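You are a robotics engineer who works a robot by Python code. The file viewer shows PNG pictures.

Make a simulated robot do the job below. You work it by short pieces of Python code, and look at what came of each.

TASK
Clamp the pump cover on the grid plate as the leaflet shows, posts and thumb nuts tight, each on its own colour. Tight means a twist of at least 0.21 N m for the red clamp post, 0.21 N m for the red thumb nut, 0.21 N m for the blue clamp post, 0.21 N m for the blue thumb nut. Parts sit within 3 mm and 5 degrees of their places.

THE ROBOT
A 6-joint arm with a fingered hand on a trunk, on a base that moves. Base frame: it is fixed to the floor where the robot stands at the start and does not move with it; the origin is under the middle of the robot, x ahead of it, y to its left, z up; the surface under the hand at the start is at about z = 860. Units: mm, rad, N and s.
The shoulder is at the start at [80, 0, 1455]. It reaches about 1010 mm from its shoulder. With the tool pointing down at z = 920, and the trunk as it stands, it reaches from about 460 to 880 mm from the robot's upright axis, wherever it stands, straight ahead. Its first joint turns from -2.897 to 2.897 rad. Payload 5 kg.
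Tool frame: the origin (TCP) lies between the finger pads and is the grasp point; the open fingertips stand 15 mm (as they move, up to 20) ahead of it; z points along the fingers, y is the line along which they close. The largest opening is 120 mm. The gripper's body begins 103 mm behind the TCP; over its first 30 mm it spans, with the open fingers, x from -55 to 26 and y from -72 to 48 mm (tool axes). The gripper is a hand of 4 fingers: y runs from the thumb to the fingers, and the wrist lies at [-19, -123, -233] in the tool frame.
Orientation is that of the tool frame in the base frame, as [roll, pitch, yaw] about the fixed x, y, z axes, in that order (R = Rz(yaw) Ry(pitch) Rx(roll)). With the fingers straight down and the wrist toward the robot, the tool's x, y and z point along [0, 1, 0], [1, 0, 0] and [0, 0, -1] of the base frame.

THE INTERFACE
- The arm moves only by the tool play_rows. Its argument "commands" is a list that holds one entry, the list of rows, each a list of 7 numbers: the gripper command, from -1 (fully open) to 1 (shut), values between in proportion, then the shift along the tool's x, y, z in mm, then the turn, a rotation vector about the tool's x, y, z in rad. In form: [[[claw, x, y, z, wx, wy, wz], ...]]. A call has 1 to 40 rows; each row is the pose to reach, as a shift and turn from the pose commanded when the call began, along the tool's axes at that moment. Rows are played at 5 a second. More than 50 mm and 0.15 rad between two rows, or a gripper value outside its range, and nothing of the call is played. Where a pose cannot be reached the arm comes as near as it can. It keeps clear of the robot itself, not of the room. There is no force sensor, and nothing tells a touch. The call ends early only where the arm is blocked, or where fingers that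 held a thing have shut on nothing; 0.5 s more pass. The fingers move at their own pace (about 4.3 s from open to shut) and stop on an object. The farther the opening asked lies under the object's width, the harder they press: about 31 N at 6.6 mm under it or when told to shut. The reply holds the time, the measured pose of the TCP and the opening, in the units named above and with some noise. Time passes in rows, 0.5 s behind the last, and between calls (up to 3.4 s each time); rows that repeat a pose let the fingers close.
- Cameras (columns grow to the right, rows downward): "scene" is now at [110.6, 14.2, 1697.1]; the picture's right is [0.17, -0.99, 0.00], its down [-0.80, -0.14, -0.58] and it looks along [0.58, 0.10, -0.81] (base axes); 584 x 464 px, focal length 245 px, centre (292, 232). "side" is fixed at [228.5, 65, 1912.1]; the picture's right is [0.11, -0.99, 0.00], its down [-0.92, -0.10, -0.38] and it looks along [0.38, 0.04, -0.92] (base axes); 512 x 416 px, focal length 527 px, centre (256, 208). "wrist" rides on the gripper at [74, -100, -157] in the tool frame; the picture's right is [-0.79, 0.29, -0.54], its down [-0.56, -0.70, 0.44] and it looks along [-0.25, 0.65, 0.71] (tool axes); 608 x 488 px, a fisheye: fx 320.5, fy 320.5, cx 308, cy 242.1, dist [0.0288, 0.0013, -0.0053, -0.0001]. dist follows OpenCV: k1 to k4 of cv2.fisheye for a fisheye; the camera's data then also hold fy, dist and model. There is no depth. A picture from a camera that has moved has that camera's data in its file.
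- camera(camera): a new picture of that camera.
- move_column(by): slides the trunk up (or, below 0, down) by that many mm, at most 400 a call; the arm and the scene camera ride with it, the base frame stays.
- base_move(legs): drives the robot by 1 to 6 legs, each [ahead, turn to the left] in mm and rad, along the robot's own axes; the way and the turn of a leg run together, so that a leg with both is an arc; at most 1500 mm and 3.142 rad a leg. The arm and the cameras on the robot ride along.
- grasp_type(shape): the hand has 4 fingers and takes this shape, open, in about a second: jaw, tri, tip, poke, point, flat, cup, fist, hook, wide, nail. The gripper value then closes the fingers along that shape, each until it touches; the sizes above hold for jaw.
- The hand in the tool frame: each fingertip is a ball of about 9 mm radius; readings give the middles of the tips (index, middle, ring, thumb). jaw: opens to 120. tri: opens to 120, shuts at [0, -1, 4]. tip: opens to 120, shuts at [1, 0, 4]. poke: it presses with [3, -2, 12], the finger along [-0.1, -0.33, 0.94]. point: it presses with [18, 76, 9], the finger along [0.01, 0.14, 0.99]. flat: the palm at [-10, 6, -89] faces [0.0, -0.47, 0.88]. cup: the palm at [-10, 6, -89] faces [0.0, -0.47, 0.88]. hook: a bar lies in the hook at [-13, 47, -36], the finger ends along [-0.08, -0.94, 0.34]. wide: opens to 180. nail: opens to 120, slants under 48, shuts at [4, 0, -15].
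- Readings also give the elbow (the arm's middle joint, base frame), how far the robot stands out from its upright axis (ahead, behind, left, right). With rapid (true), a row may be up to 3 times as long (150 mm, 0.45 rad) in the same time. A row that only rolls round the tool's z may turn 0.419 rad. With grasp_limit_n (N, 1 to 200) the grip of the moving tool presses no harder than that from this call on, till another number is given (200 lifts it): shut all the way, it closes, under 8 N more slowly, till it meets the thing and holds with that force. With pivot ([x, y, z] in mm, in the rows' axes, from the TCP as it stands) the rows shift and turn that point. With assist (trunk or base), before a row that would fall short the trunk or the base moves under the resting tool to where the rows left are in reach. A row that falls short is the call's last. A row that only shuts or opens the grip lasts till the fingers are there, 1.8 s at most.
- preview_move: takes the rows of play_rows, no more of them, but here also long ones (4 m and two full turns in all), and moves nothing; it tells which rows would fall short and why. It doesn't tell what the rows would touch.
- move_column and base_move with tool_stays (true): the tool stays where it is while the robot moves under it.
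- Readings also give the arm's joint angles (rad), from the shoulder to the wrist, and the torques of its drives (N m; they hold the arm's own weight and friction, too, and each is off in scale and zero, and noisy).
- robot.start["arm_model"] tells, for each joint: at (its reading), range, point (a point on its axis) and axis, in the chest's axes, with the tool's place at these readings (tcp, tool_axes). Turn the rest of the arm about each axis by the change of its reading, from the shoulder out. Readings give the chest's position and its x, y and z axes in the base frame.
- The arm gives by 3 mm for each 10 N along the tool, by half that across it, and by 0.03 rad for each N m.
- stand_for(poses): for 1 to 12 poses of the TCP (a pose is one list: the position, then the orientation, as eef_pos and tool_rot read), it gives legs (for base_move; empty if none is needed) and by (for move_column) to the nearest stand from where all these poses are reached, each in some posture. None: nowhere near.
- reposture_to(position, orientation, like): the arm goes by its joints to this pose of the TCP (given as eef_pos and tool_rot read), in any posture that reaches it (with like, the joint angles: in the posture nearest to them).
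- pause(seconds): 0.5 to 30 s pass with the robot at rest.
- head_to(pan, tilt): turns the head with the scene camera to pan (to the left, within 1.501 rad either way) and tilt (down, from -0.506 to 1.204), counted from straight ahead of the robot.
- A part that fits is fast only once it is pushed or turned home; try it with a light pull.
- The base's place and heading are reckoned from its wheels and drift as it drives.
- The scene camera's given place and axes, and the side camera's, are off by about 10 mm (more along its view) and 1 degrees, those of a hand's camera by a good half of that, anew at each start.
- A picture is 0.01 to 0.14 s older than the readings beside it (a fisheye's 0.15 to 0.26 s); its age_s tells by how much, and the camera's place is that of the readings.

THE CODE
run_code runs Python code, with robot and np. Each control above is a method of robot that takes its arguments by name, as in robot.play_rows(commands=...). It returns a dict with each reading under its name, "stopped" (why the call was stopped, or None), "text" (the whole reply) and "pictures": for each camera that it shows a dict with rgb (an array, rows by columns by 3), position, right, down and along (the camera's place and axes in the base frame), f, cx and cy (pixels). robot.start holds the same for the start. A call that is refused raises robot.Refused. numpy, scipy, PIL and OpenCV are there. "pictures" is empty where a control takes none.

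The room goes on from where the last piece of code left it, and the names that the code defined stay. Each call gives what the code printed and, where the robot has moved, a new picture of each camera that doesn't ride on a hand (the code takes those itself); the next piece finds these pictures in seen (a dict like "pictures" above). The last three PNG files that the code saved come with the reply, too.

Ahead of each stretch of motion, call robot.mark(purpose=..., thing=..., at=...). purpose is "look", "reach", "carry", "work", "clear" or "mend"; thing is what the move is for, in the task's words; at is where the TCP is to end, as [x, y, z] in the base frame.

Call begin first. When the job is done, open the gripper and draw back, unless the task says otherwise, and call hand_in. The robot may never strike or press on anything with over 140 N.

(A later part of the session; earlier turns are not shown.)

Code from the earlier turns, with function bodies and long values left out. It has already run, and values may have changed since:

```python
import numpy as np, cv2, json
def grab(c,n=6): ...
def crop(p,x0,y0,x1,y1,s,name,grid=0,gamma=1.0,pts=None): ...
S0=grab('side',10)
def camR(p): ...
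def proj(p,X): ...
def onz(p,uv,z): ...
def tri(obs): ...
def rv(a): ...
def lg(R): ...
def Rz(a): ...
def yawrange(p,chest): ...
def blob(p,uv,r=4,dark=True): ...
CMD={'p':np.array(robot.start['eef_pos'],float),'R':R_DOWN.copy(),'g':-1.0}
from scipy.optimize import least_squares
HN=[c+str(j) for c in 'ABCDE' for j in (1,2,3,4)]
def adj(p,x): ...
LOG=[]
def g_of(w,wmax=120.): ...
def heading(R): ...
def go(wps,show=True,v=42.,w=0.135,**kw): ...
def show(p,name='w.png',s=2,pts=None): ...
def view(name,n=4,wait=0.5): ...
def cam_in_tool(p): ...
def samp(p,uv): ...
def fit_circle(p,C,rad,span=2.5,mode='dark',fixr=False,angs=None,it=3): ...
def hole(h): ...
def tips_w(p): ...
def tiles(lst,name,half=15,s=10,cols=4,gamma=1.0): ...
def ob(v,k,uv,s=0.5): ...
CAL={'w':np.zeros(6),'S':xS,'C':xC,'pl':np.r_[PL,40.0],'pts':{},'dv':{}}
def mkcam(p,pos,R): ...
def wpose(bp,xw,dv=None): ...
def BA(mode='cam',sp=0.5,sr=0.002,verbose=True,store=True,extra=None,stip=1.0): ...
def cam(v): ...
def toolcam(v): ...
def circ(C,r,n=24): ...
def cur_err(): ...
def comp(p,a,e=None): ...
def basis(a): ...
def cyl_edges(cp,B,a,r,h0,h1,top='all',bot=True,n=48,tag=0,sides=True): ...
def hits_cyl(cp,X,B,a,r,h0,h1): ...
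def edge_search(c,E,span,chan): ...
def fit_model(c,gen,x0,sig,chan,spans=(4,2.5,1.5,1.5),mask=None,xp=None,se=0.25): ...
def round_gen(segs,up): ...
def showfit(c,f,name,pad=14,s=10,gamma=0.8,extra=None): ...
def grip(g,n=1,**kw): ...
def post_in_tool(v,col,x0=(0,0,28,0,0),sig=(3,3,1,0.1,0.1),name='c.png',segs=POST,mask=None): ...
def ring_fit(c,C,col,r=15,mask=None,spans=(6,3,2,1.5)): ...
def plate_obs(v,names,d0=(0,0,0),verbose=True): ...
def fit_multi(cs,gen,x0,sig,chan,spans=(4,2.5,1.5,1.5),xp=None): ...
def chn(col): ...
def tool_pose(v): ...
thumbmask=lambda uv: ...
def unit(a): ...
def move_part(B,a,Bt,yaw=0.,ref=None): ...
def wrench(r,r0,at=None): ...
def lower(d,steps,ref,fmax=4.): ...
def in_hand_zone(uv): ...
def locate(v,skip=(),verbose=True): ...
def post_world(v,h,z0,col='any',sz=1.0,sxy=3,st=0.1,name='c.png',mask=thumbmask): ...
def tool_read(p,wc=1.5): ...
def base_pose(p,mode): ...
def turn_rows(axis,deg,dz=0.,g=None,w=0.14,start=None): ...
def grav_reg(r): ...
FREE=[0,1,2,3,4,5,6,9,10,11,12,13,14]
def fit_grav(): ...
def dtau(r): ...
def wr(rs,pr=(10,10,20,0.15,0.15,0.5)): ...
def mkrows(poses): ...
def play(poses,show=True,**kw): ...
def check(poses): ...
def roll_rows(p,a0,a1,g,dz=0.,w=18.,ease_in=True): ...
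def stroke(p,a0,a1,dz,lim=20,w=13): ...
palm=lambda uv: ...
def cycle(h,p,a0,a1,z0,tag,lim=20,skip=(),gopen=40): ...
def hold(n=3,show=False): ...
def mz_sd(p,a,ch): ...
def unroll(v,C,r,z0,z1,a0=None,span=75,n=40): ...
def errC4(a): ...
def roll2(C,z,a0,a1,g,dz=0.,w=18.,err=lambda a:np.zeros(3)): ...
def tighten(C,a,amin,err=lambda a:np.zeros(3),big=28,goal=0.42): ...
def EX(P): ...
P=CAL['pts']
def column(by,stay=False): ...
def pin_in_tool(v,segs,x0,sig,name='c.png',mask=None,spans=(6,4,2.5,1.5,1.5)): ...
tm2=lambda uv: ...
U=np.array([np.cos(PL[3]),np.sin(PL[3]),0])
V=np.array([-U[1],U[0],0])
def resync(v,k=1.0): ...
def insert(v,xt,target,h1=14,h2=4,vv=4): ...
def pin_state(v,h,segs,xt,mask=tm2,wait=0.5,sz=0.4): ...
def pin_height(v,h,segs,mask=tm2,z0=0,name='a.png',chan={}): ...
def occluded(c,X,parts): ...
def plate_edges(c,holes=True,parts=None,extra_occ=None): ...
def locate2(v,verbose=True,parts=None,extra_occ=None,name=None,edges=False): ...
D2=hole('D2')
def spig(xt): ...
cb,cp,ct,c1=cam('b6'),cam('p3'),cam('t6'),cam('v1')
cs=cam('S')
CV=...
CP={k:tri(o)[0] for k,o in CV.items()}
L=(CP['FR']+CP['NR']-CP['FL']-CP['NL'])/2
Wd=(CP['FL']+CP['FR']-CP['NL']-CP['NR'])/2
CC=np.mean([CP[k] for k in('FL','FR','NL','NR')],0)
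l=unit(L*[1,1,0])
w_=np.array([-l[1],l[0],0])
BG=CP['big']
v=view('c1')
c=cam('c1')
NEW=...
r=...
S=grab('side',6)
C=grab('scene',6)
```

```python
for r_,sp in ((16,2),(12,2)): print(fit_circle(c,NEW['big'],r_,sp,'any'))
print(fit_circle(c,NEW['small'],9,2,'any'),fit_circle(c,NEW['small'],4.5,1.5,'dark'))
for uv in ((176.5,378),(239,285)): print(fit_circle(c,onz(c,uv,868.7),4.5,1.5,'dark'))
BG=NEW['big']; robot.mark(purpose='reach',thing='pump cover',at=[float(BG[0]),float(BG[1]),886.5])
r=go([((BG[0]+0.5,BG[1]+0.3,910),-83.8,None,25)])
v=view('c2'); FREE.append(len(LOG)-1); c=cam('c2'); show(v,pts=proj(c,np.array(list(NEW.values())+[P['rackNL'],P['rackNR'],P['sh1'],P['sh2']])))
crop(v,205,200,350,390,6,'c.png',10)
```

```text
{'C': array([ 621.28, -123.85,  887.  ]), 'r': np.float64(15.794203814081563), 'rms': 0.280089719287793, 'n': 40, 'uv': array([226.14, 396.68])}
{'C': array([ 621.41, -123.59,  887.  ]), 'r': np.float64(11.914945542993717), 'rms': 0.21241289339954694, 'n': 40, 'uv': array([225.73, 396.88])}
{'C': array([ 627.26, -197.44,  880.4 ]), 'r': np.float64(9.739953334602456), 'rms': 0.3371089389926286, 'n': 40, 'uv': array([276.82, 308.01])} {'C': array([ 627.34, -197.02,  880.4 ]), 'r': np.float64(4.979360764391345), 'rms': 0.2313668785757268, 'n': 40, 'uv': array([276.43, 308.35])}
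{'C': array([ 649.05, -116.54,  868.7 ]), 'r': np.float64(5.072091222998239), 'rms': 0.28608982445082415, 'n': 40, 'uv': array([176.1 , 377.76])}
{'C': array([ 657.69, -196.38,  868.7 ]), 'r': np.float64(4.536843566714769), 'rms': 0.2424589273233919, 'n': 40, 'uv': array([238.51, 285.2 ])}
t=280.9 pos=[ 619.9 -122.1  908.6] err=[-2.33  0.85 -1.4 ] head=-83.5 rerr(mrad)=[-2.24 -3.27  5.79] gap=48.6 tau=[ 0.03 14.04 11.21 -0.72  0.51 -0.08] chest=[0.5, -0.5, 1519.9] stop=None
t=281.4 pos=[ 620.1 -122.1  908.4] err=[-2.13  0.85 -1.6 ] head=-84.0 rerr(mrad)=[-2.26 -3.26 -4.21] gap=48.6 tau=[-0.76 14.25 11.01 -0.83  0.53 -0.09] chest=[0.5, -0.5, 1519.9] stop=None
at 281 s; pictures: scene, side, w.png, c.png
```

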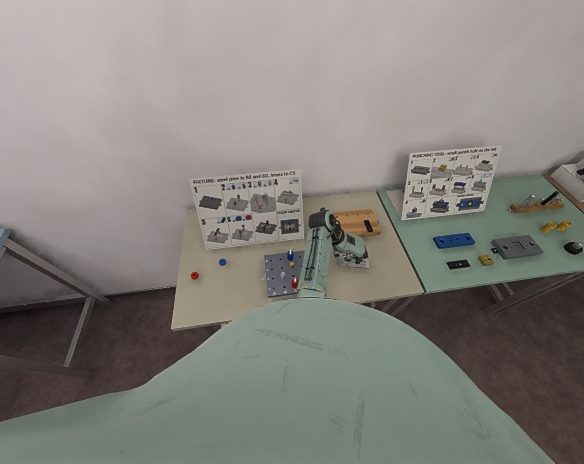

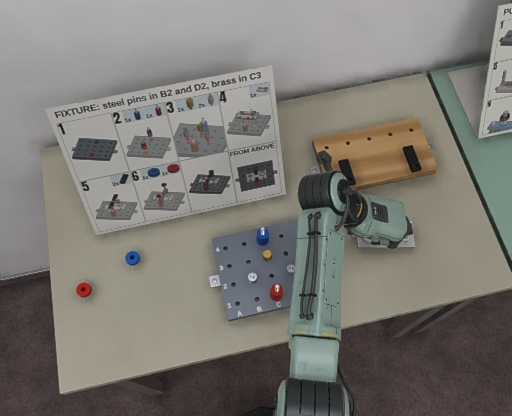

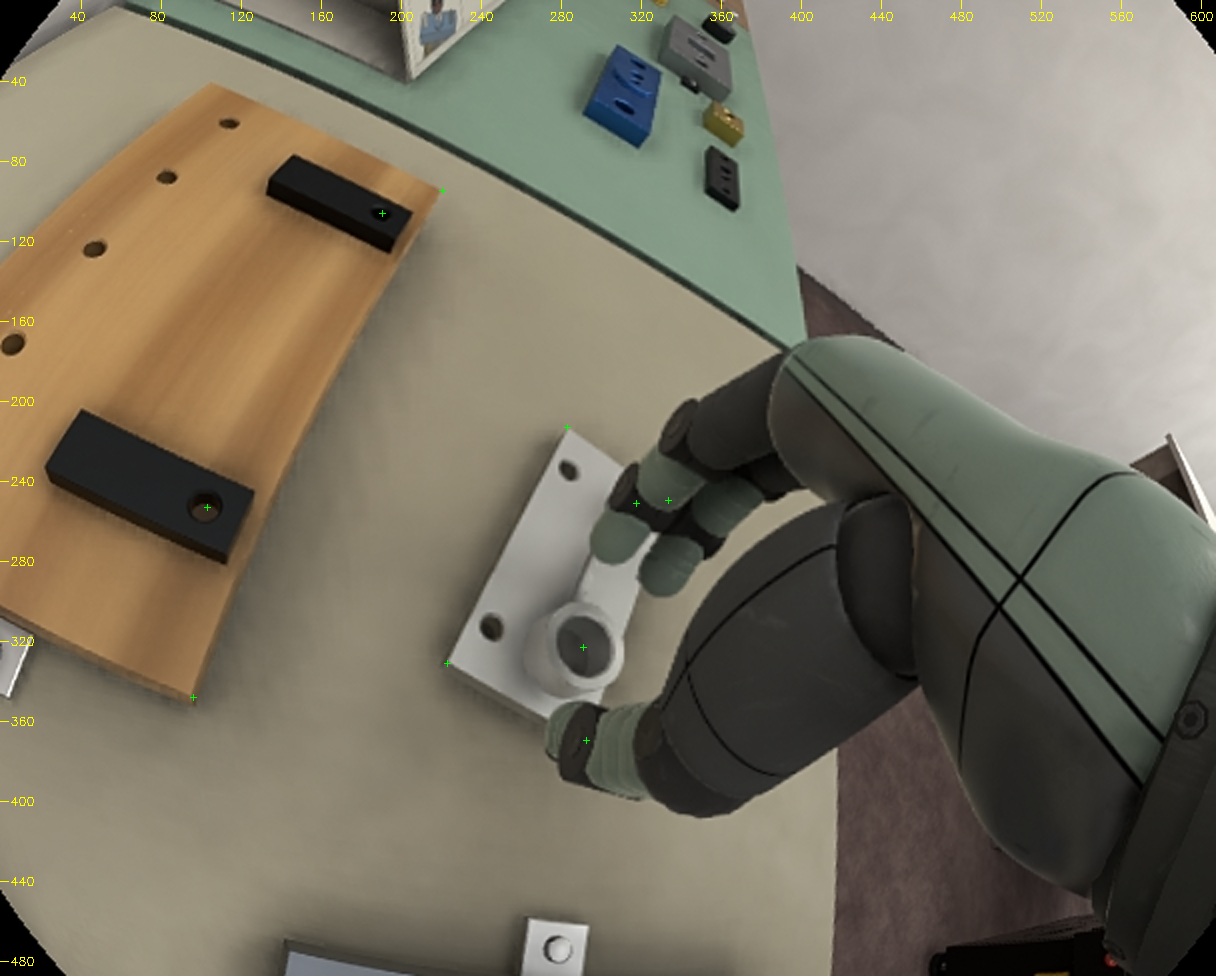

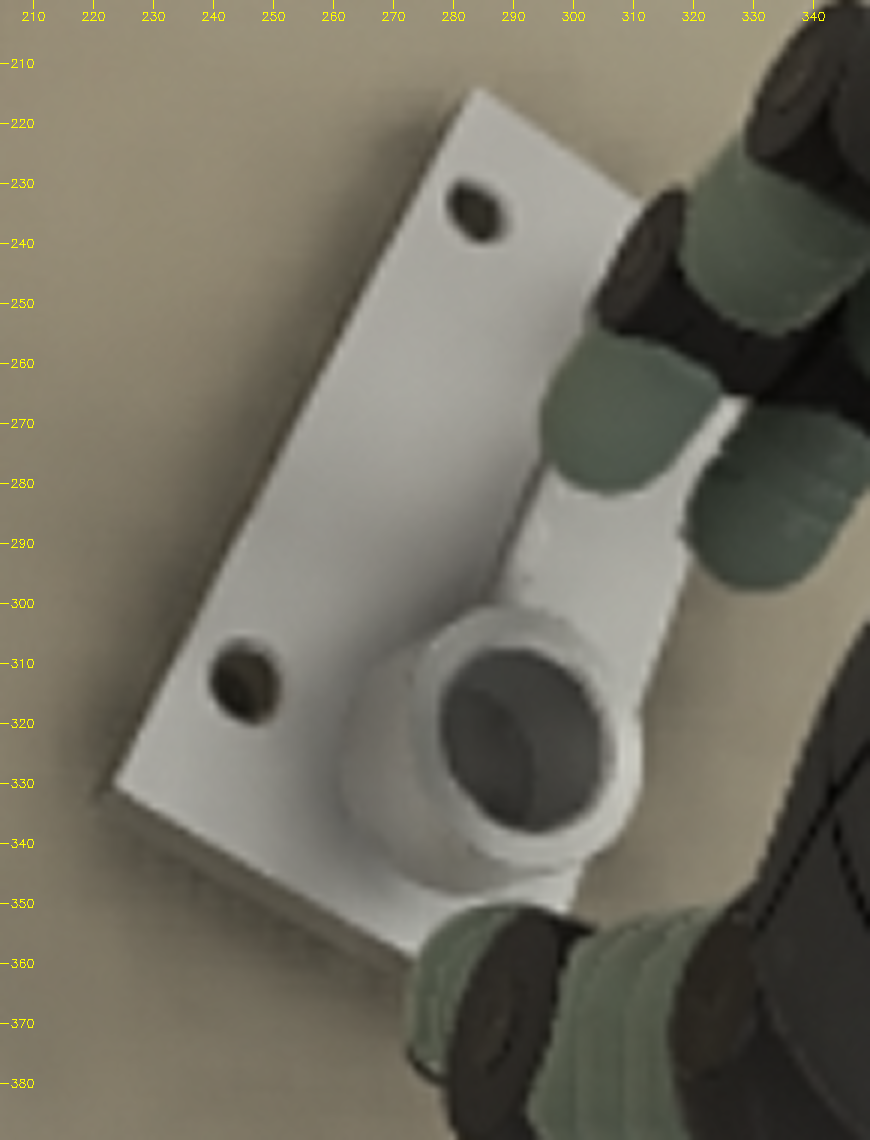

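```python
def line_pts(A,B,nr,tag,step=3,m=2):
    A,B=np.array(A,float),np.array(B,float); L=np.linalg.norm(B-A); t=(B-A)/L
    return [(A+t*s,t,np.array(nr,float),tag) for s in np.arange(m,L-m+0.01,step)]
def circ_pts(C,r,tag,n=24):
    return [(np.array(C,float)+r*np.array([np.cos(a),np.sin(a),0]),np.array([-np.sin(a),np.cos(a),0]),np.array([np.cos(a),np.sin(a),0]),tag) for a in np.linspace(0,2*np.pi,n,endpoint=False)]
def rect_pts(x0,x1,y0,y1,z,tag,step=3):
    return line_pts((x0,y1,z),(x1,y1,z),(0,1,0),tag,step)+line_pts((x0,y0,z),(x1,y0,z),(0,-1,0),tag,step)+line_pts((x0,y0,z),(x0,y1,z),(-1,0,0),tag,step)+line_pts((x1,y0,z),(x1,y1,z),(1,0,0),tag,step)
def rigid_gen(M,R0):
    def gen(x,cp):
        R=rv(x[3:])@R0; MM=M(R.T@(cp-x[:3])) if callable(M) else M
        E=[(x[:3]+R@e[0],R@e[1],R@e[2],e[3]) for e in MM]
        return E,(lambda X,x1,y:(X-x1[:3])@(rv(y[3:])@rv(x1[3:]).T).T+y[:3])
    return gen
DARK=(-1/3,-1/3,-1/3); LIGHT=(1/3,1/3,1/3)
COV0=rect_pts(-60,60,-49,9,0,0)+circ_pts((-40,0,-0.8),4.6,1)+circ_pts((40,0,-0.8),4.6,1)
CCH={0:(-0.5,0,1.0),1:DARK,2:DARK}
def poly_mask(poly):
    poly=np.array(poly,np.int32); return lambda uv:np.array([cv2.pointPolygonTest(poly,(float(a),float(b)),True)<-2 for a,b in uv])
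hand_open=poly_mask([(271,350),(300,347),(318,300),(316,283),(293,280),(293,260),(305,235),(340,195),(390,160),(608,160),(608,488),(540,460),(455,350),(400,390),(350,410),(271,385)])
Rc=Rz(np.radians(-83.8)); res={}
for v,m in (('c1',hand_open),('c2',hand_open)):
    f=fit_model(cam(v),rigid_gen(COV0,Rc),[653.4,-156.5,869.5,0,0,0],[3,3,3,1e-3,1e-3,.05],CCH,mask=m); print(v,f['x'][:3],np.degrees(f['x'][3:]),f['sd'][:3],f['med'].round(2),f['n'])
    c=cam(v); R=rv(f['x'][3:])@Rc; res[v]=mkcam(c,R.T@(c['position']-f['x'][:3]),R.T@camR(c)); fc=f
obs=[(res[v],fit_circle(res[v],(-36,-28.5,17.7),12,2,'dark')['uv']) for v in res]; BOSS,e=tri(obs); print(BOSS,e,[fit_circle(res[v],BOSS,12,2,'dark')['r'] for v in res])
showfit(cam('c2'),fc,'c.png')
tp,tR=tool_pose('c2'); BW=fc['x'][:3]+rv(fc['x'][3:])@Rc@BOSS; print(tp,BW,CMD['p'])
```

```text
c1 [ 653.41 -156.29  869.95] [-0.03 -0.03 -0.19] [0.02 0.04 0.1 ] 0.1 153
c2 [ 653.24 -156.93  869.71] [-0.   -0.01 -0.18] [0.04 0.12 0.21] 0.09 106
[-35.92 -28.48  16.89] [array([0.1, 0.1]), array([-0.1, -0.1])] [np.float64(11.906423579583752), np.float64(11.228020272935588)]
[ 621.28 -122.47  909.11] [ 621.15 -124.2   886.59] [ 622.23 -122.95  910.  ]
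at 281 s; pictures: c.png
```

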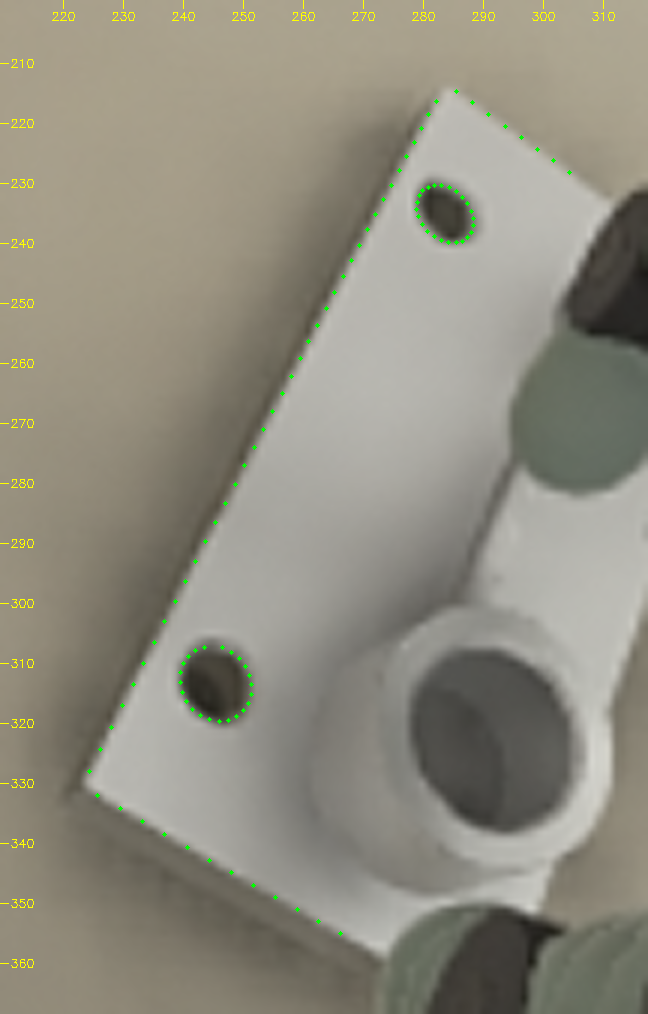

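```python
r=go([(CMD['p']+[-0.2,-1.0,-22.8],None,g_of(45),10)]); print(wr(r))
r=grip(1.0,grasp_limit_n=22); print(r['fingertips'],wr(r))
TGT=(hole('B2')+hole('D2'))/2
robot.mark(purpose='carry',thing='pump cover',at=[float(x) for x in TGT+28.5*U-36*V+[0,0,52]])
r=go([(CMD['p']+[0,0,22],None,None,6)]); print(r['fingertips'],wr(r))
v=view('c3'); print(LOG[-1]['fingertips'],wr(LOG[-1]))
COV=COV0+circ_pts((-35.9,-28.5,17.2),11.6,2,36)
hand_cov=poly_mask([(276,338),(295,330),(322,333),(325,300),(312,285),(300,297),(285,290),(288,272),(300,240),(340,195),(390,160),(608,160),(608,488),(540,460),(455,350),(400,390),(350,405),(276,375)])
Rct=np.array([[0,1,0],[1,0,0],[0,0,-1.]]).T   # cover axes in the tool: l=+y, w=+x, up=-z
def cover_in_tool(v,x0,name='c.png',spans=(8,5,3,2,1.5)):
    c=toolcam(v); f=fit_model(c,rigid_gen(COV,Rct),x0,[5,5,5,.1,.1,.1],{0:'any',1:DARK,2:DARK},spans=spans,mask=hand_cov)
    print(v,'cover in tool',f['x'][:3],np.degrees(f['x'][3:]),'sd',f['sd'][:3],np.degrees(f['sd'][3:]),f['med'].round(2),f['n'])
    if name: showfit(c,f,name,pad=20)
    return f
f=cover_in_tool('c3',[28.5,36.6,17.5,0.03,0,0])
```

```text
t=282.7 pos=[ 620.  -124.9  889.1] err=[-2.03 -0.95  1.9 ] head=-84.0 rerr(mrad)=[-9.89 -7.09 -3.24] gap=45.5 tau=[-1.24 11.6   9.39  0.03  0.58 -0.07] chest=[-1.0, 0.5, 1517.6] stop=None
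[-0.81 -0.81  5.31 -0.01  0.03 -0.01]
t=284.8 pos=[ 620.1 -125.   885.3] err=[-1.93 -1.05 -1.9 ] head=-83.9 rerr(mrad)=[-3.03 -5.36 -1.22] gap=25.0 tau=[ 0.19 14.07 10.86 -0.93  0.52 -0.02] chest=[-0.1, -0.6, 1517.9] stop=None
[[10.9, 21.0, 4.6], [-12.3, 20.7, 3.8], [-32.7, -7.7, -71.2], [-0.3, -22.4, 2.5]] [-0.5   1.37  0.85 -0.08 -0.03  0.02]
t=286.4 pos=[ 621.6 -123.5  907.6] err=[-0.43  0.45 -1.6 ] head=-84.0 rerr(mrad)=[-1.05 -5.14 -3.21] gap=22.9 tau=[-0.73 14.52 12.06 -1.11  0.64 -0.07] chest=[0.1, -0.6, 1518.0] stop=None
[[13.0, 20.5, 4.9], [-11.9, 22.0, 5.0], [-32.9, -4.1, -78.6], [0.7, -21.0, 3.0]] [ 0.48  0.12 -2.14  0.02  0.08 -0.1 ]
t=286.9 pos=[ 621.4 -123.5  907.4] err=[-0.63  0.45 -1.8 ] head=-84.0 rerr(mrad)=[-1.16 -4.15 -3.21] gap=22.8 tau=[-0.73 14.67 11.96 -1.09  0.61 -0.01] chest=[0.1, -0.6, 1518.0] stop=None
[[13.0, 20.5, 4.9], [-11.9, 22.0, 5.0], [-32.9, -4.1, -78.6], [0.7, -21.0, 3.0]] [ 0.28  0.05 -1.99  0.02  0.06 -0.02]
c3 cover in tool [25.63 38.17 18.56] [ 3.37 -0.51  2.55] sd [0.08 0.2  0.29] [0.12 0.28 0.06] 0.21 123
at 287 s; pictures: scene, side, c.png
```

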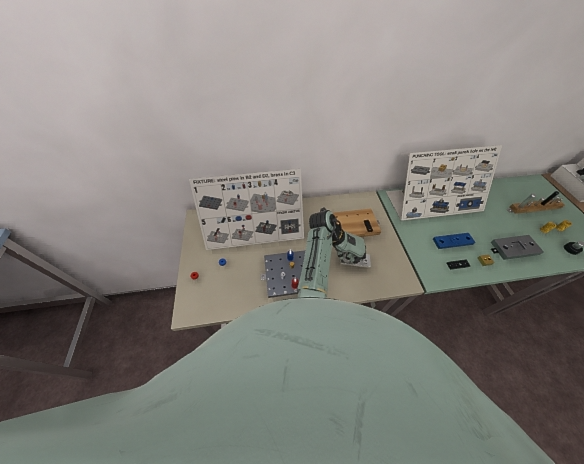

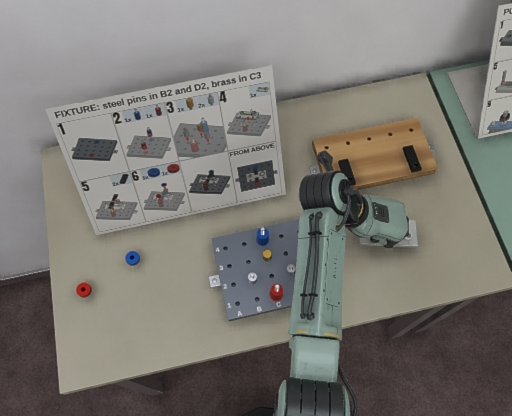

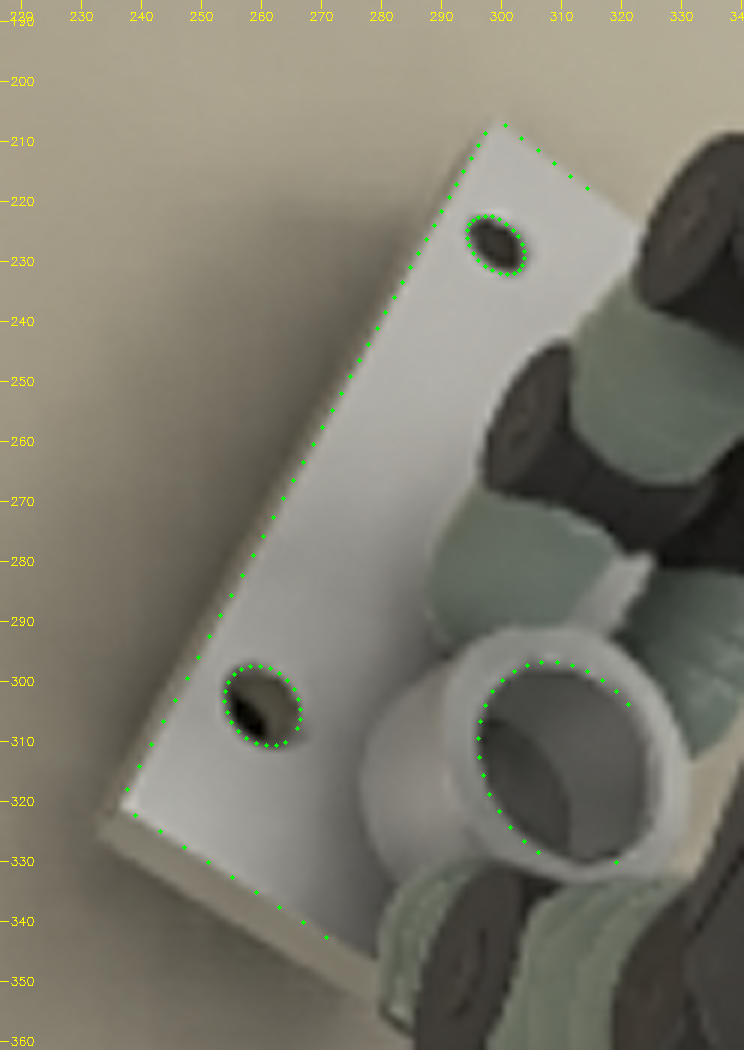

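```python
RCOV=np.array([V,-U,[0,0,1.]]).T
def tool_for(xt,R0,pw,Rw):
    Rt=rv(xt[3:])@R0; R=Rw@Rt.T; return np.array(pw,float)-R@xt[:3],R
xc=f['x'].copy()
pt,Rt=tool_for(xc,Rct,np.r_[TGT[:2],934],RCOV); print(pt,heading(Rt))
wps=[((612,-105,945),-15,None),(pt-135*V+[0,0,2],60,None),(pt-125*V+[0,0,2],rv([0,0,-0.08])@Rt,None),(pt,Rt,None,30)]
r=go(wps)
v=view('c4'); print(LOG[-1]['fingertips'],wr(LOG[-1]))
f=cover_in_tool('c4',xc)
show(v,pts=proj(cam('c4'),np.array([hole(h) for h in HN]+[hole(h)+[0,0,37.5] for h in ('B2','D2')])))
```

```text
[552.85  45.72 950.09] 111.06925210801823
t=293.6 pos=[554.   44.3 951.7] err=[ 1.15 -1.42  1.61] head=110.9 rerr(mrad)=[-5.28  1.57 -3.55] gap=23.2 tau=[-0.21 16.21 10.36  1.84 -0.43 -0.05] chest=[0.5, -0.9, 1518.5] stop=None
t=294.1 pos=[553.4  44.7 951.2] err=[ 0.55 -1.02  1.11] head=110.9 rerr(mrad)=[-3.41  2.29 -3.56] gap=23.2 tau=[-0.39 15.67 10.5   1.74 -0.41 -0.02] chest=[0.1, -0.5, 1518.5] stop=None
[[10.8, 21.6, 5.6], [-11.5, 20.9, 3.9], [-32.9, -4.1, -78.6], [0.7, -21.0, 3.0]] [ 0.08  0.25 -2.05 -0.08  0.02  0.03]
c4 cover in tool [23.88 39.79 20.36] [ 2.64 -0.51  4.2 ] sd [0.09 0.2  0.3 ] [0.13 0.24 0.06] 0.21 116
at 294 s; pictures: scene, side, c.png, w.png
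```

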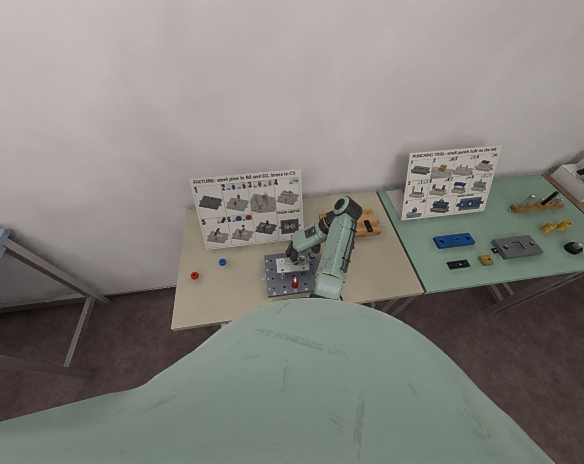

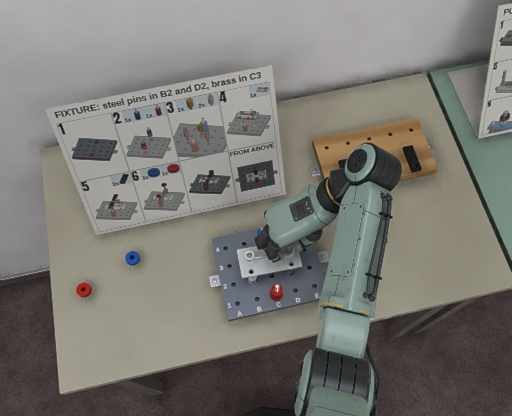

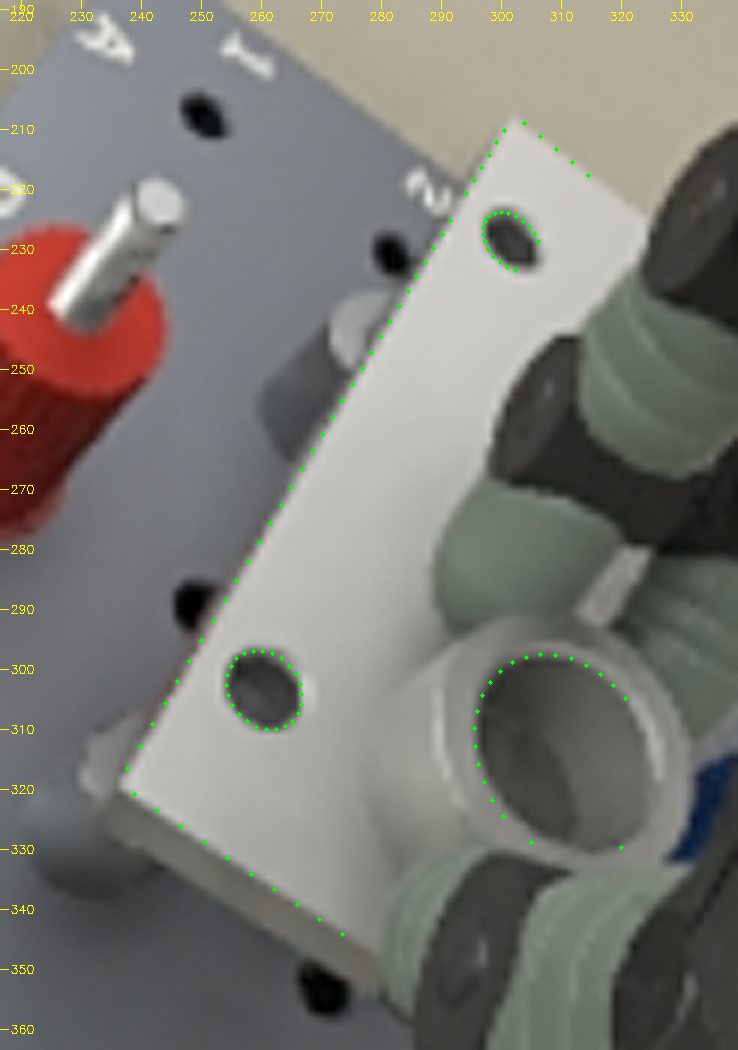

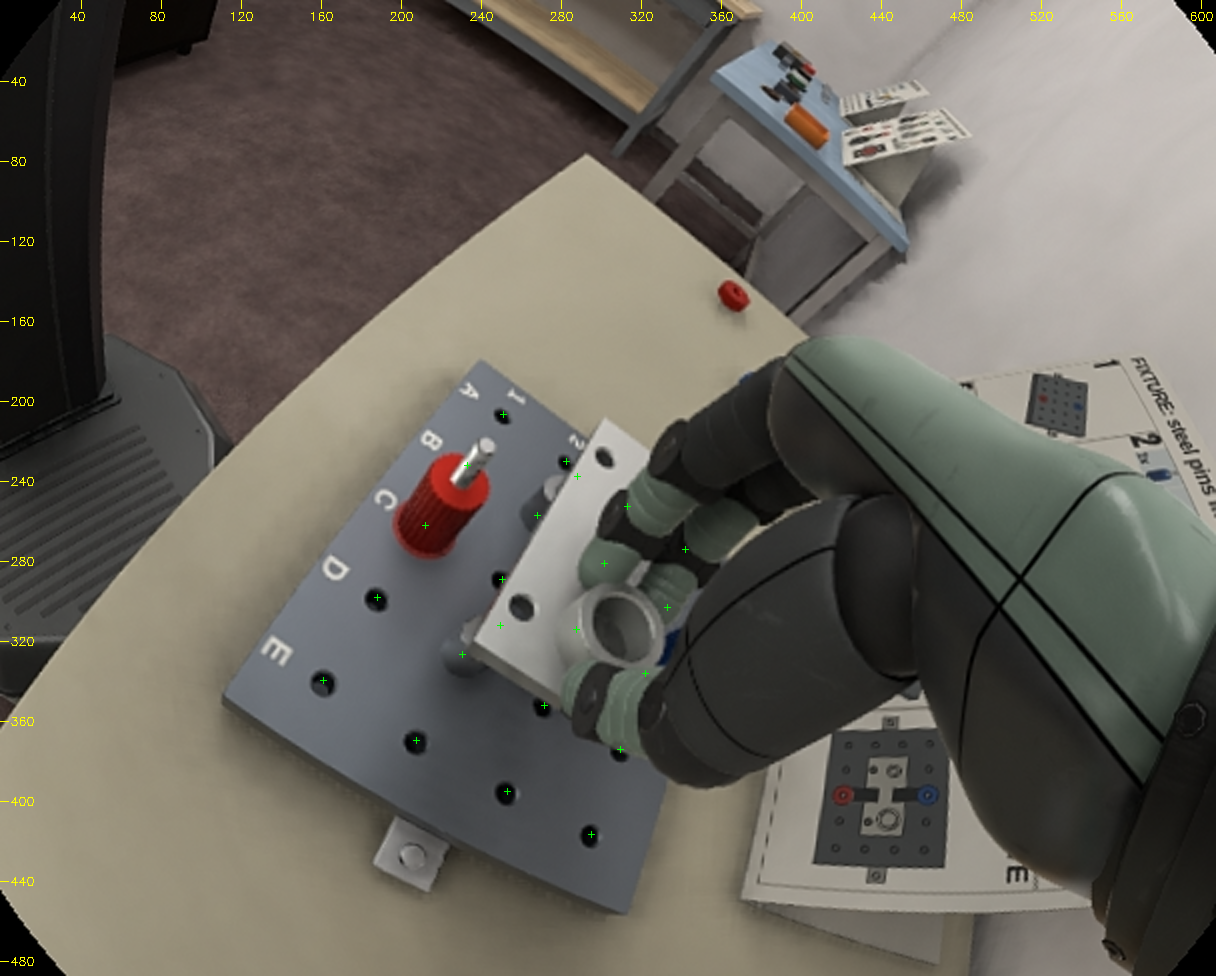

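```python
def cover_occ(c,pw,Rw):
    Q=np.array([[a,b,z] for a in np.linspace(-63,63,7) for b in (-52,12) for z in (-10,0)]+list(circ((-36,-28.5,18),18,12))+list(circ((38,-29,12),12,8))); uv=proj(c,pw+Q@Rw.T).astype(np.float32); hull=cv2.convexHull(uv)
    return lambda q:cv2.pointPolygonTest(hull,(float(q[0]),float(q[1])),True)>-1
def cover_world(v,f):
    tp,tR=tool_pose(v); pw=tp+tR@f['x'][:3]; Rw=tR@rv(f['x'][3:])@Rct
    locate2(v,extra_occ=cover_occ(cam(v),pw,Rw)); tp,tR=tool_pose(v); pw=tp+tR@f['x'][:3]; Rw=tR@rv(f['x'][3:])@Rct
    rep(pw,Rw); return pw,Rw
def uvz(d): return np.array([d@U,d@V,d[2]])
def rep(pw,Rw): print('  cover-target uvz',uvz(pw-TGT),'rot deg uvz',np.degrees(uvz(lg(Rw@RCOV.T))),'hole bottoms D2',uvz(pw+Rw@[-40,0,-10]-hole('D2')),'B2',uvz(pw+Rw@[40,0,-10]-hole('B2')))
pw,Rw=cover_world('c4',f)
S=grab('side',10); cS=adj(S,CAL['S'])
print([ (h,(blob(cS,proj(cS,hole(h))[0],3.2)-proj(cS,hole(h))[0]).round(2).tolist()) for h in ('A1','A2','A3','A4','B1','D1','B4')])
def fit_multi2(cs,gen,x0,sig,spans=(3,2,1.5,1.5)):
    x=np.array(x0,float); xp=x.copy(); sig=np.array(sig,float)
    for sp in spans:
        dat=[]; x1=x.copy()
        for c,mask,se,chan in cs:
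            E,mv=gen(x,c['position']); far=c.get('model')!='fisheye'
            uv,N,rs,st=edge_search(c,E,min(sp,1.5) if far else sp,chan); ok=~np.isnan(rs)
            if mask is not None: ok&=mask(uv)
            dat.append([c,mv,np.array([e[0] for e in E])[ok],(uv+N*np.nan_to_num(rs)[:,None])[ok],N[ok],se,np.ones(ok.sum())])
        er=lambda d,y:((proj(d[0],d[1](d[2],x1,y[:len(x1)]))-d[3])*d[4]).sum(1)
        for k in range(4):
            s=least_squares(lambda y:np.concatenate([d[6]*er(d,y)/d[5] for d in dat]+[(y-xp)/sig]),x,x_scale=sig); x=s.x
            for d in dat: d[6]=1/np.sqrt(1+(er(d,x)/0.5)**2)
    sd=np.sqrt(np.diag(np.linalg.inv(s.jac.T@s.jac)))
    return [dict(x=x,sd=sd,med=np.median(np.abs(er(d,x))),mean=np.median(er(d,x)),n=len(d[2]),uv=proj(d[0],d[1](d[2],x1,x))) for d in dat]
smask=lambda uv:(uv[:,1]>260)|(uv[:,0]<253)
F=fit_multi2([(cS,smask,0.3,{0:LIGHT,1:DARK,2:None})],rigid_gen(COV,Rw),np.r_[pw,0,0,0],[3,3,0.01,1e-4,1e-4,.05]); print('side only'); rep(F[0]['x'][:3],rv(F[0]['x'][3:])@Rw); print(F[0]['med'],F[0]['mean'])
F=fit_multi2([(cam('c4'),hand_cov,0.3,{0:'any',1:DARK,2:DARK}),(cS,smask,0.15,{0:LIGHT,1:DARK,2:None})],rigid_gen(COV,Rw),np.r_[pw,0,0,0],[3,3,3,.05,.05,.05]); print('both'); pw2,Rw2=F[0]['x'][:3],rv(F[0]['x'][3:])@Rw; rep(pw2,Rw2)
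for sgn in (-40,40): X=pw+Rw@[sgn,0,-0.8]; print(uvz(onz(cS,blob(cS,proj(cS,X)[0],3.2),X[2])-X))
showfit(cS,F[1],'a.png',s=14)
```

```text
c4 dv [-0.51  0.63  0.3 ] [-0.2  -0.36 -1.17] 105 med 0.19
  cover-target uvz [ 1.42  2.1  54.87] rot deg uvz [ 0.67  0.18 -1.85] hole bottoms D2 [ 0.1   2.24 44.41] B2 [ 2.68  2.2  45.33]
[('A1', [0.05, 0.07]), ('A2', [0.08, -0.06]), ('A3', [0.01, -0.05]), ('A4', [-0.05, 0.13]), ('B1', [0.14, 0.01]), ('D1', [0.02, 0.11]), ('B4', [-0.02, -0.09])]
side only
  cover-target uvz [ 1.12  1.39 54.87] rot deg uvz [ 0.67  0.18 -2.06] hole bottoms D2 [-0.35  1.53 44.41] B2 [ 2.53  1.47 45.33]
0.2540935137728063 0.0706045677473534
both
  cover-target uvz [ 1.15  1.39 55.74] rot deg uvz [ 0.32 -1.42 -1.92] hole bottoms D2 [ 0.06  1.46 45.5 ] B2 [ 2.73  1.42 45.98]
[ 0.61 -0.88  0.  ]
[ 0.1  -0.87 -0.  ]
at 294 s; pictures: a.png
```

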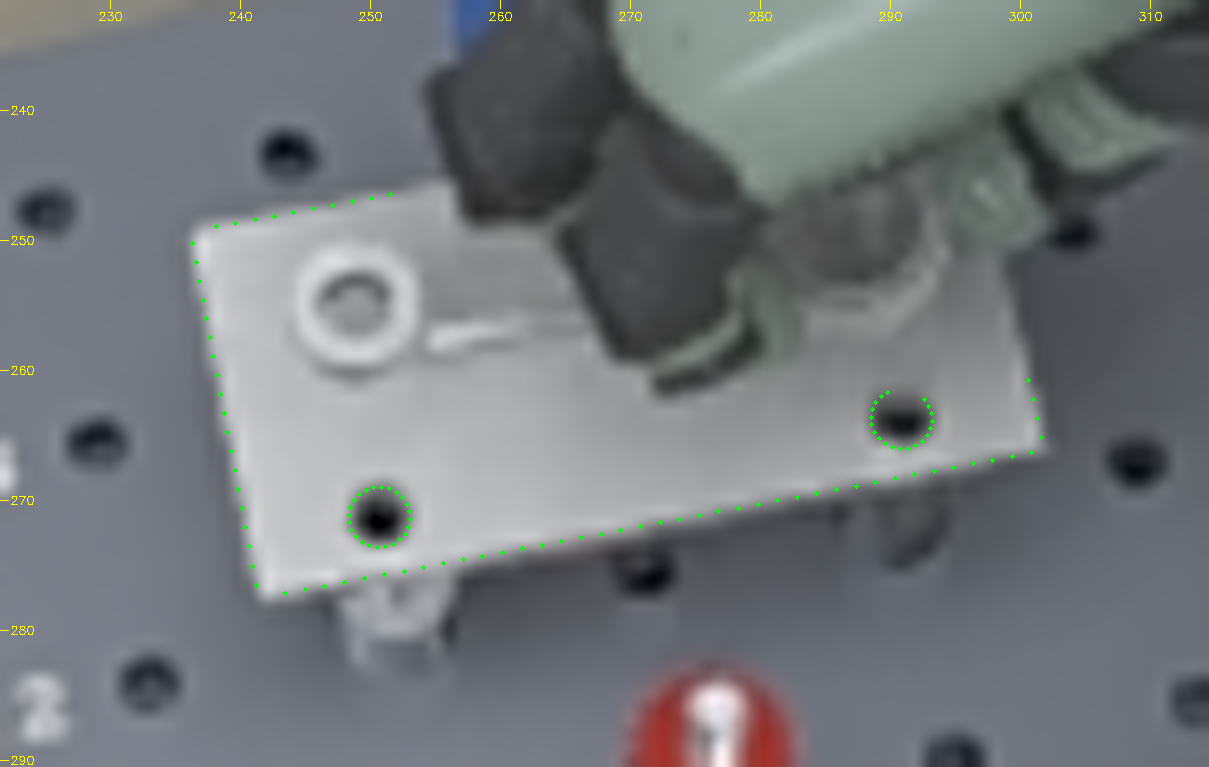

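```python
def move_rigid(pw,Rw,pt,Rt):
    D=Rt@Rw.T; return np.array(pt)+D@(CMD['p']-pw),D@CMD['R']
pw3=TGT+1.2*U+1.5*V+[0,0,55.6]; Rw3=rv(np.radians(0.4*U-0.3*V+[0,0,-1.93]))@RCOV
pp,RR=move_rigid(pw3,Rw3,TGT+0.15*U+[0,0,50.0],RCOV)
r=go([(pp,RR,None,4)])
v=view('c5'); print(wr(LOG[-1])); f=cover_in_tool('c5',f['x']); pw,Rw=cover_world('c5',f)
def side_check(v,pw,Rw):
    S=grab('side',8); cS=adj(S,CAL['S'])
    F=fit_multi2([(cam(v),hand_cov,0.3,{0:'any',1:DARK,2:DARK}),(cS,lambda uv:(uv[:,1]>262)|(uv[:,0]<252),0.15,{0:LIGHT,1:None,2:None})],rigid_gen(COV,Rw),np.r_[pw,0,0,0],[3,3,3,.003,.003,.05]); print('both'); rep(F[0]['x'][:3],rv(F[0]['x'][3:])@Rw); showfit(cS,F[1],'a.png',s=12)
    return F[0]['x'][:3],rv(F[0]['x'][3:])@Rw
pw2,Rw2=side_check('c5',pw,Rw)
```

```text
t=294.9 pos=[553.3  44.9 942.1] err=[-0.04 -0.48 -2.52] head=112.9 rerr(mrad)=[ 1.3   0.22 -1.22] gap=23.2 tau=[-0.67 16.05 10.73  1.71 -0.5   0.01] chest=[0.6, 0.4, 1519.2] stop=None
t=295.4 pos=[553.4  44.8 942.2] err=[ 0.06 -0.58 -2.42] head=112.9 rerr(mrad)=[ 1.3   0.22 -1.22] gap=23.2 tau=[-0.54 15.35 10.49  1.72 -0.52  0.  ] chest=[0.7, 0.4, 1519.2] stop=None
[ 0.47 -0.   -1.92 -0.06  0.05  0.05]
c5 cover in tool [23.77 39.97 20.7 ] [ 2.56 -0.83  4.2 ] sd [0.09 0.2  0.31] [0.13 0.25 0.07] 0.23 117
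c5 dv [-0.23  0.06  0.05] [-0.21 -0.62 -0.17] 96 med 0.25
  cover-target uvz [ 0.    0.53 47.52] rot deg uvz [0.35 0.02 0.2 ] hole bottoms D2 [ 0.14  0.6  37.27] B2 [-0.14  0.59 37.76]
both
  cover-target uvz [-0.4  -0.21 48.51] rot deg uvz [ 0.04 -0.34  0.  ] hole bottoms D2 [-0.33 -0.2  38.48] B2 [-0.34 -0.2  38.53]
at 295 s; pictures: scene, side, c.png, a.png
```

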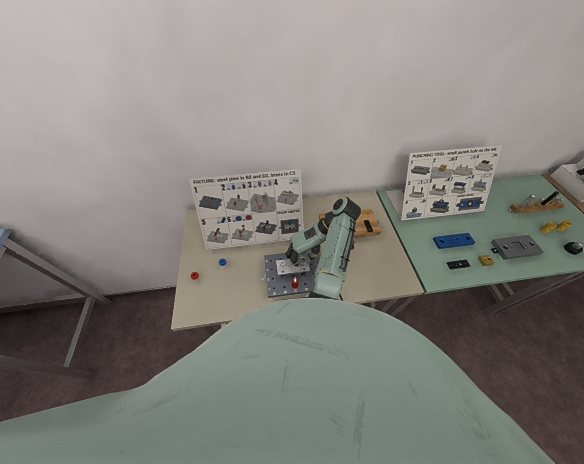

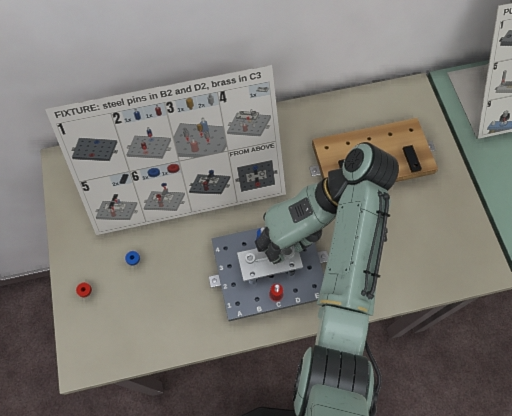

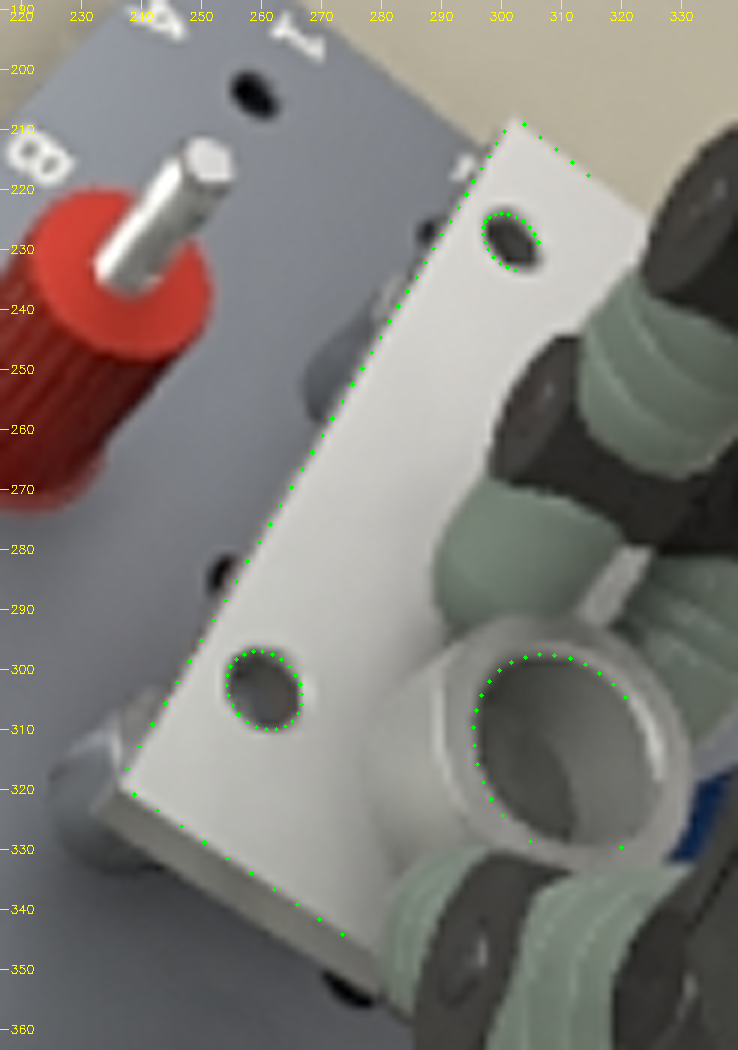

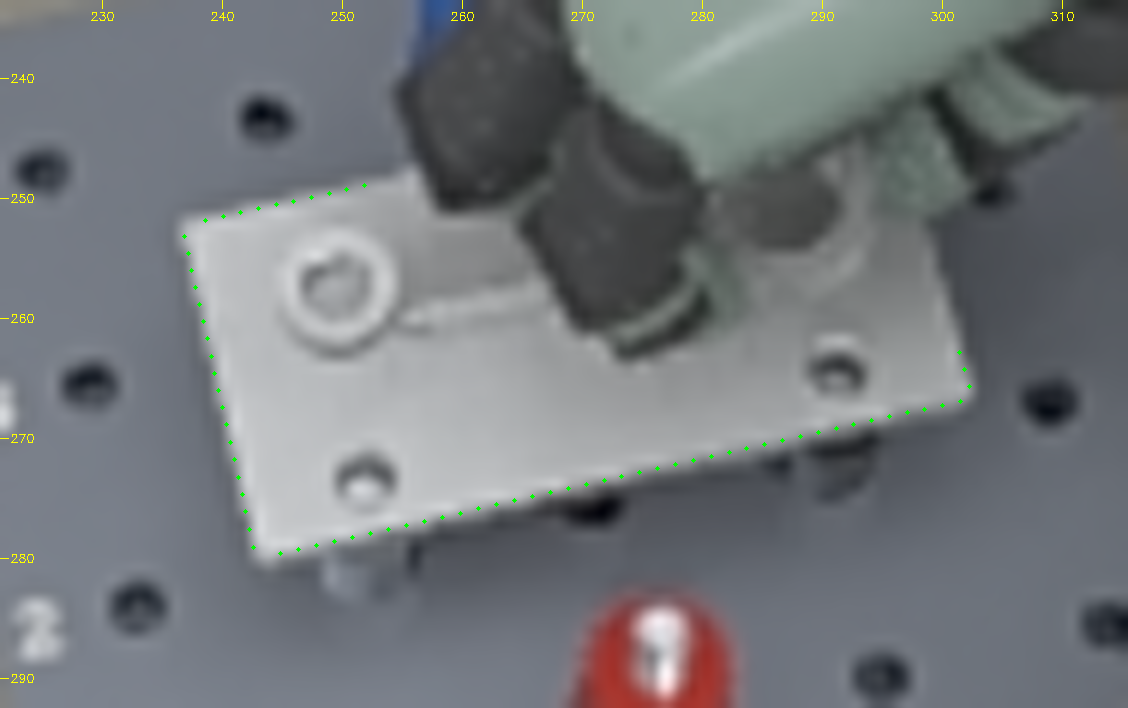

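```python
r=go([(CMD['p']+0.3*U+[0,0,-8.5],None,None,2.5)]); w=wr(r); print(w)
if w[2]<0.5:
    r=go([(CMD['p']+[0,0,-8.0],None,None,2.5)]); w=wr(r); print(w)
v=view('c6'); print(wr(LOG[-1]),LOG[-1]['fingertips'])
f=fit_model(toolcam('c6'),rigid_gen(COV,Rct),f['x'],[5,5,5,.1,.1,.1],{0:'any',1:None,2:DARK},spans=(5,3,2,1.5),mask=hand_cov); print(f['x'][:3],np.degrees(f['x'][3:])); showfit(toolcam('c6'),f,'c.png',pad=20)
pw,Rw=cover_world('c6',f); pw2,Rw2=side_check('c6',pw,Rw)
```

```text
t=296.6 pos=[553.1  45.3 935.3] err=[-0.52 -0.17 -0.82] head=112.9 rerr(mrad)=[ 1.3   0.22 -1.22] gap=22.9 tau=[-0.31 16.04 10.55  1.63 -0.5  -0.1 ] chest=[0.7, 0.4, 1519.2] stop=None
[-0.22  0.64 -2.05 -0.07  0.02 -0.06]
t=297.7 pos=[554.   45.4 929.2] err=[ 0.38 -0.07  1.08] head=112.9 rerr(mrad)=[ 0.77 -1.09 -2.21] gap=22.9 tau=[-0.2  13.05  9.23  1.16 -0.61 -0.1 ] chest=[0.3, 0.3, 1519.2] stop=None
[ 1.38  0.82  2.13 -0.1   0.06 -0.05]
t=298.2 pos=[554.   45.4 929.2] err=[ 0.38 -0.07  1.08] head=112.9 rerr(mrad)=[ 0.77 -1.09 -2.21] gap=22.9 tau=[-0.55 13.51  9.05  1.18 -0.6  -0.07] chest=[0.4, 0.4, 1519.2] stop=None
[ 1.07  0.42  2.1  -0.04 -0.02 -0.07] [[11.8, 20.0, 4.6], [-11.8, 21.6, 4.5], [-32.9, -4.1, -78.6], [0.5, -19.8, 3.5]]
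[25.18 39.24 18.15] [2.87 1.34 3.42]
c6 dv [-0.31  0.38  0.14] [-0.18 -0.33 -0.73] 96 med 0.28
  cover-target uvz [-0.6  -0.31 35.02] rot deg uvz [0.03 2.15 0.96] hole bottoms D2 [-0.31 -0.3  24.99] B2 [-1.65 -0.31 25.07]
both
  cover-target uvz [-0.91 -0.42 35.38] rot deg uvz [0.02 1.79 0.75] hole bottoms D2 [-0.7  -0.42 25.37] B2 [-1.75 -0.42 25.41]
at 298 s; pictures: scene, side, c.png, a.png
```

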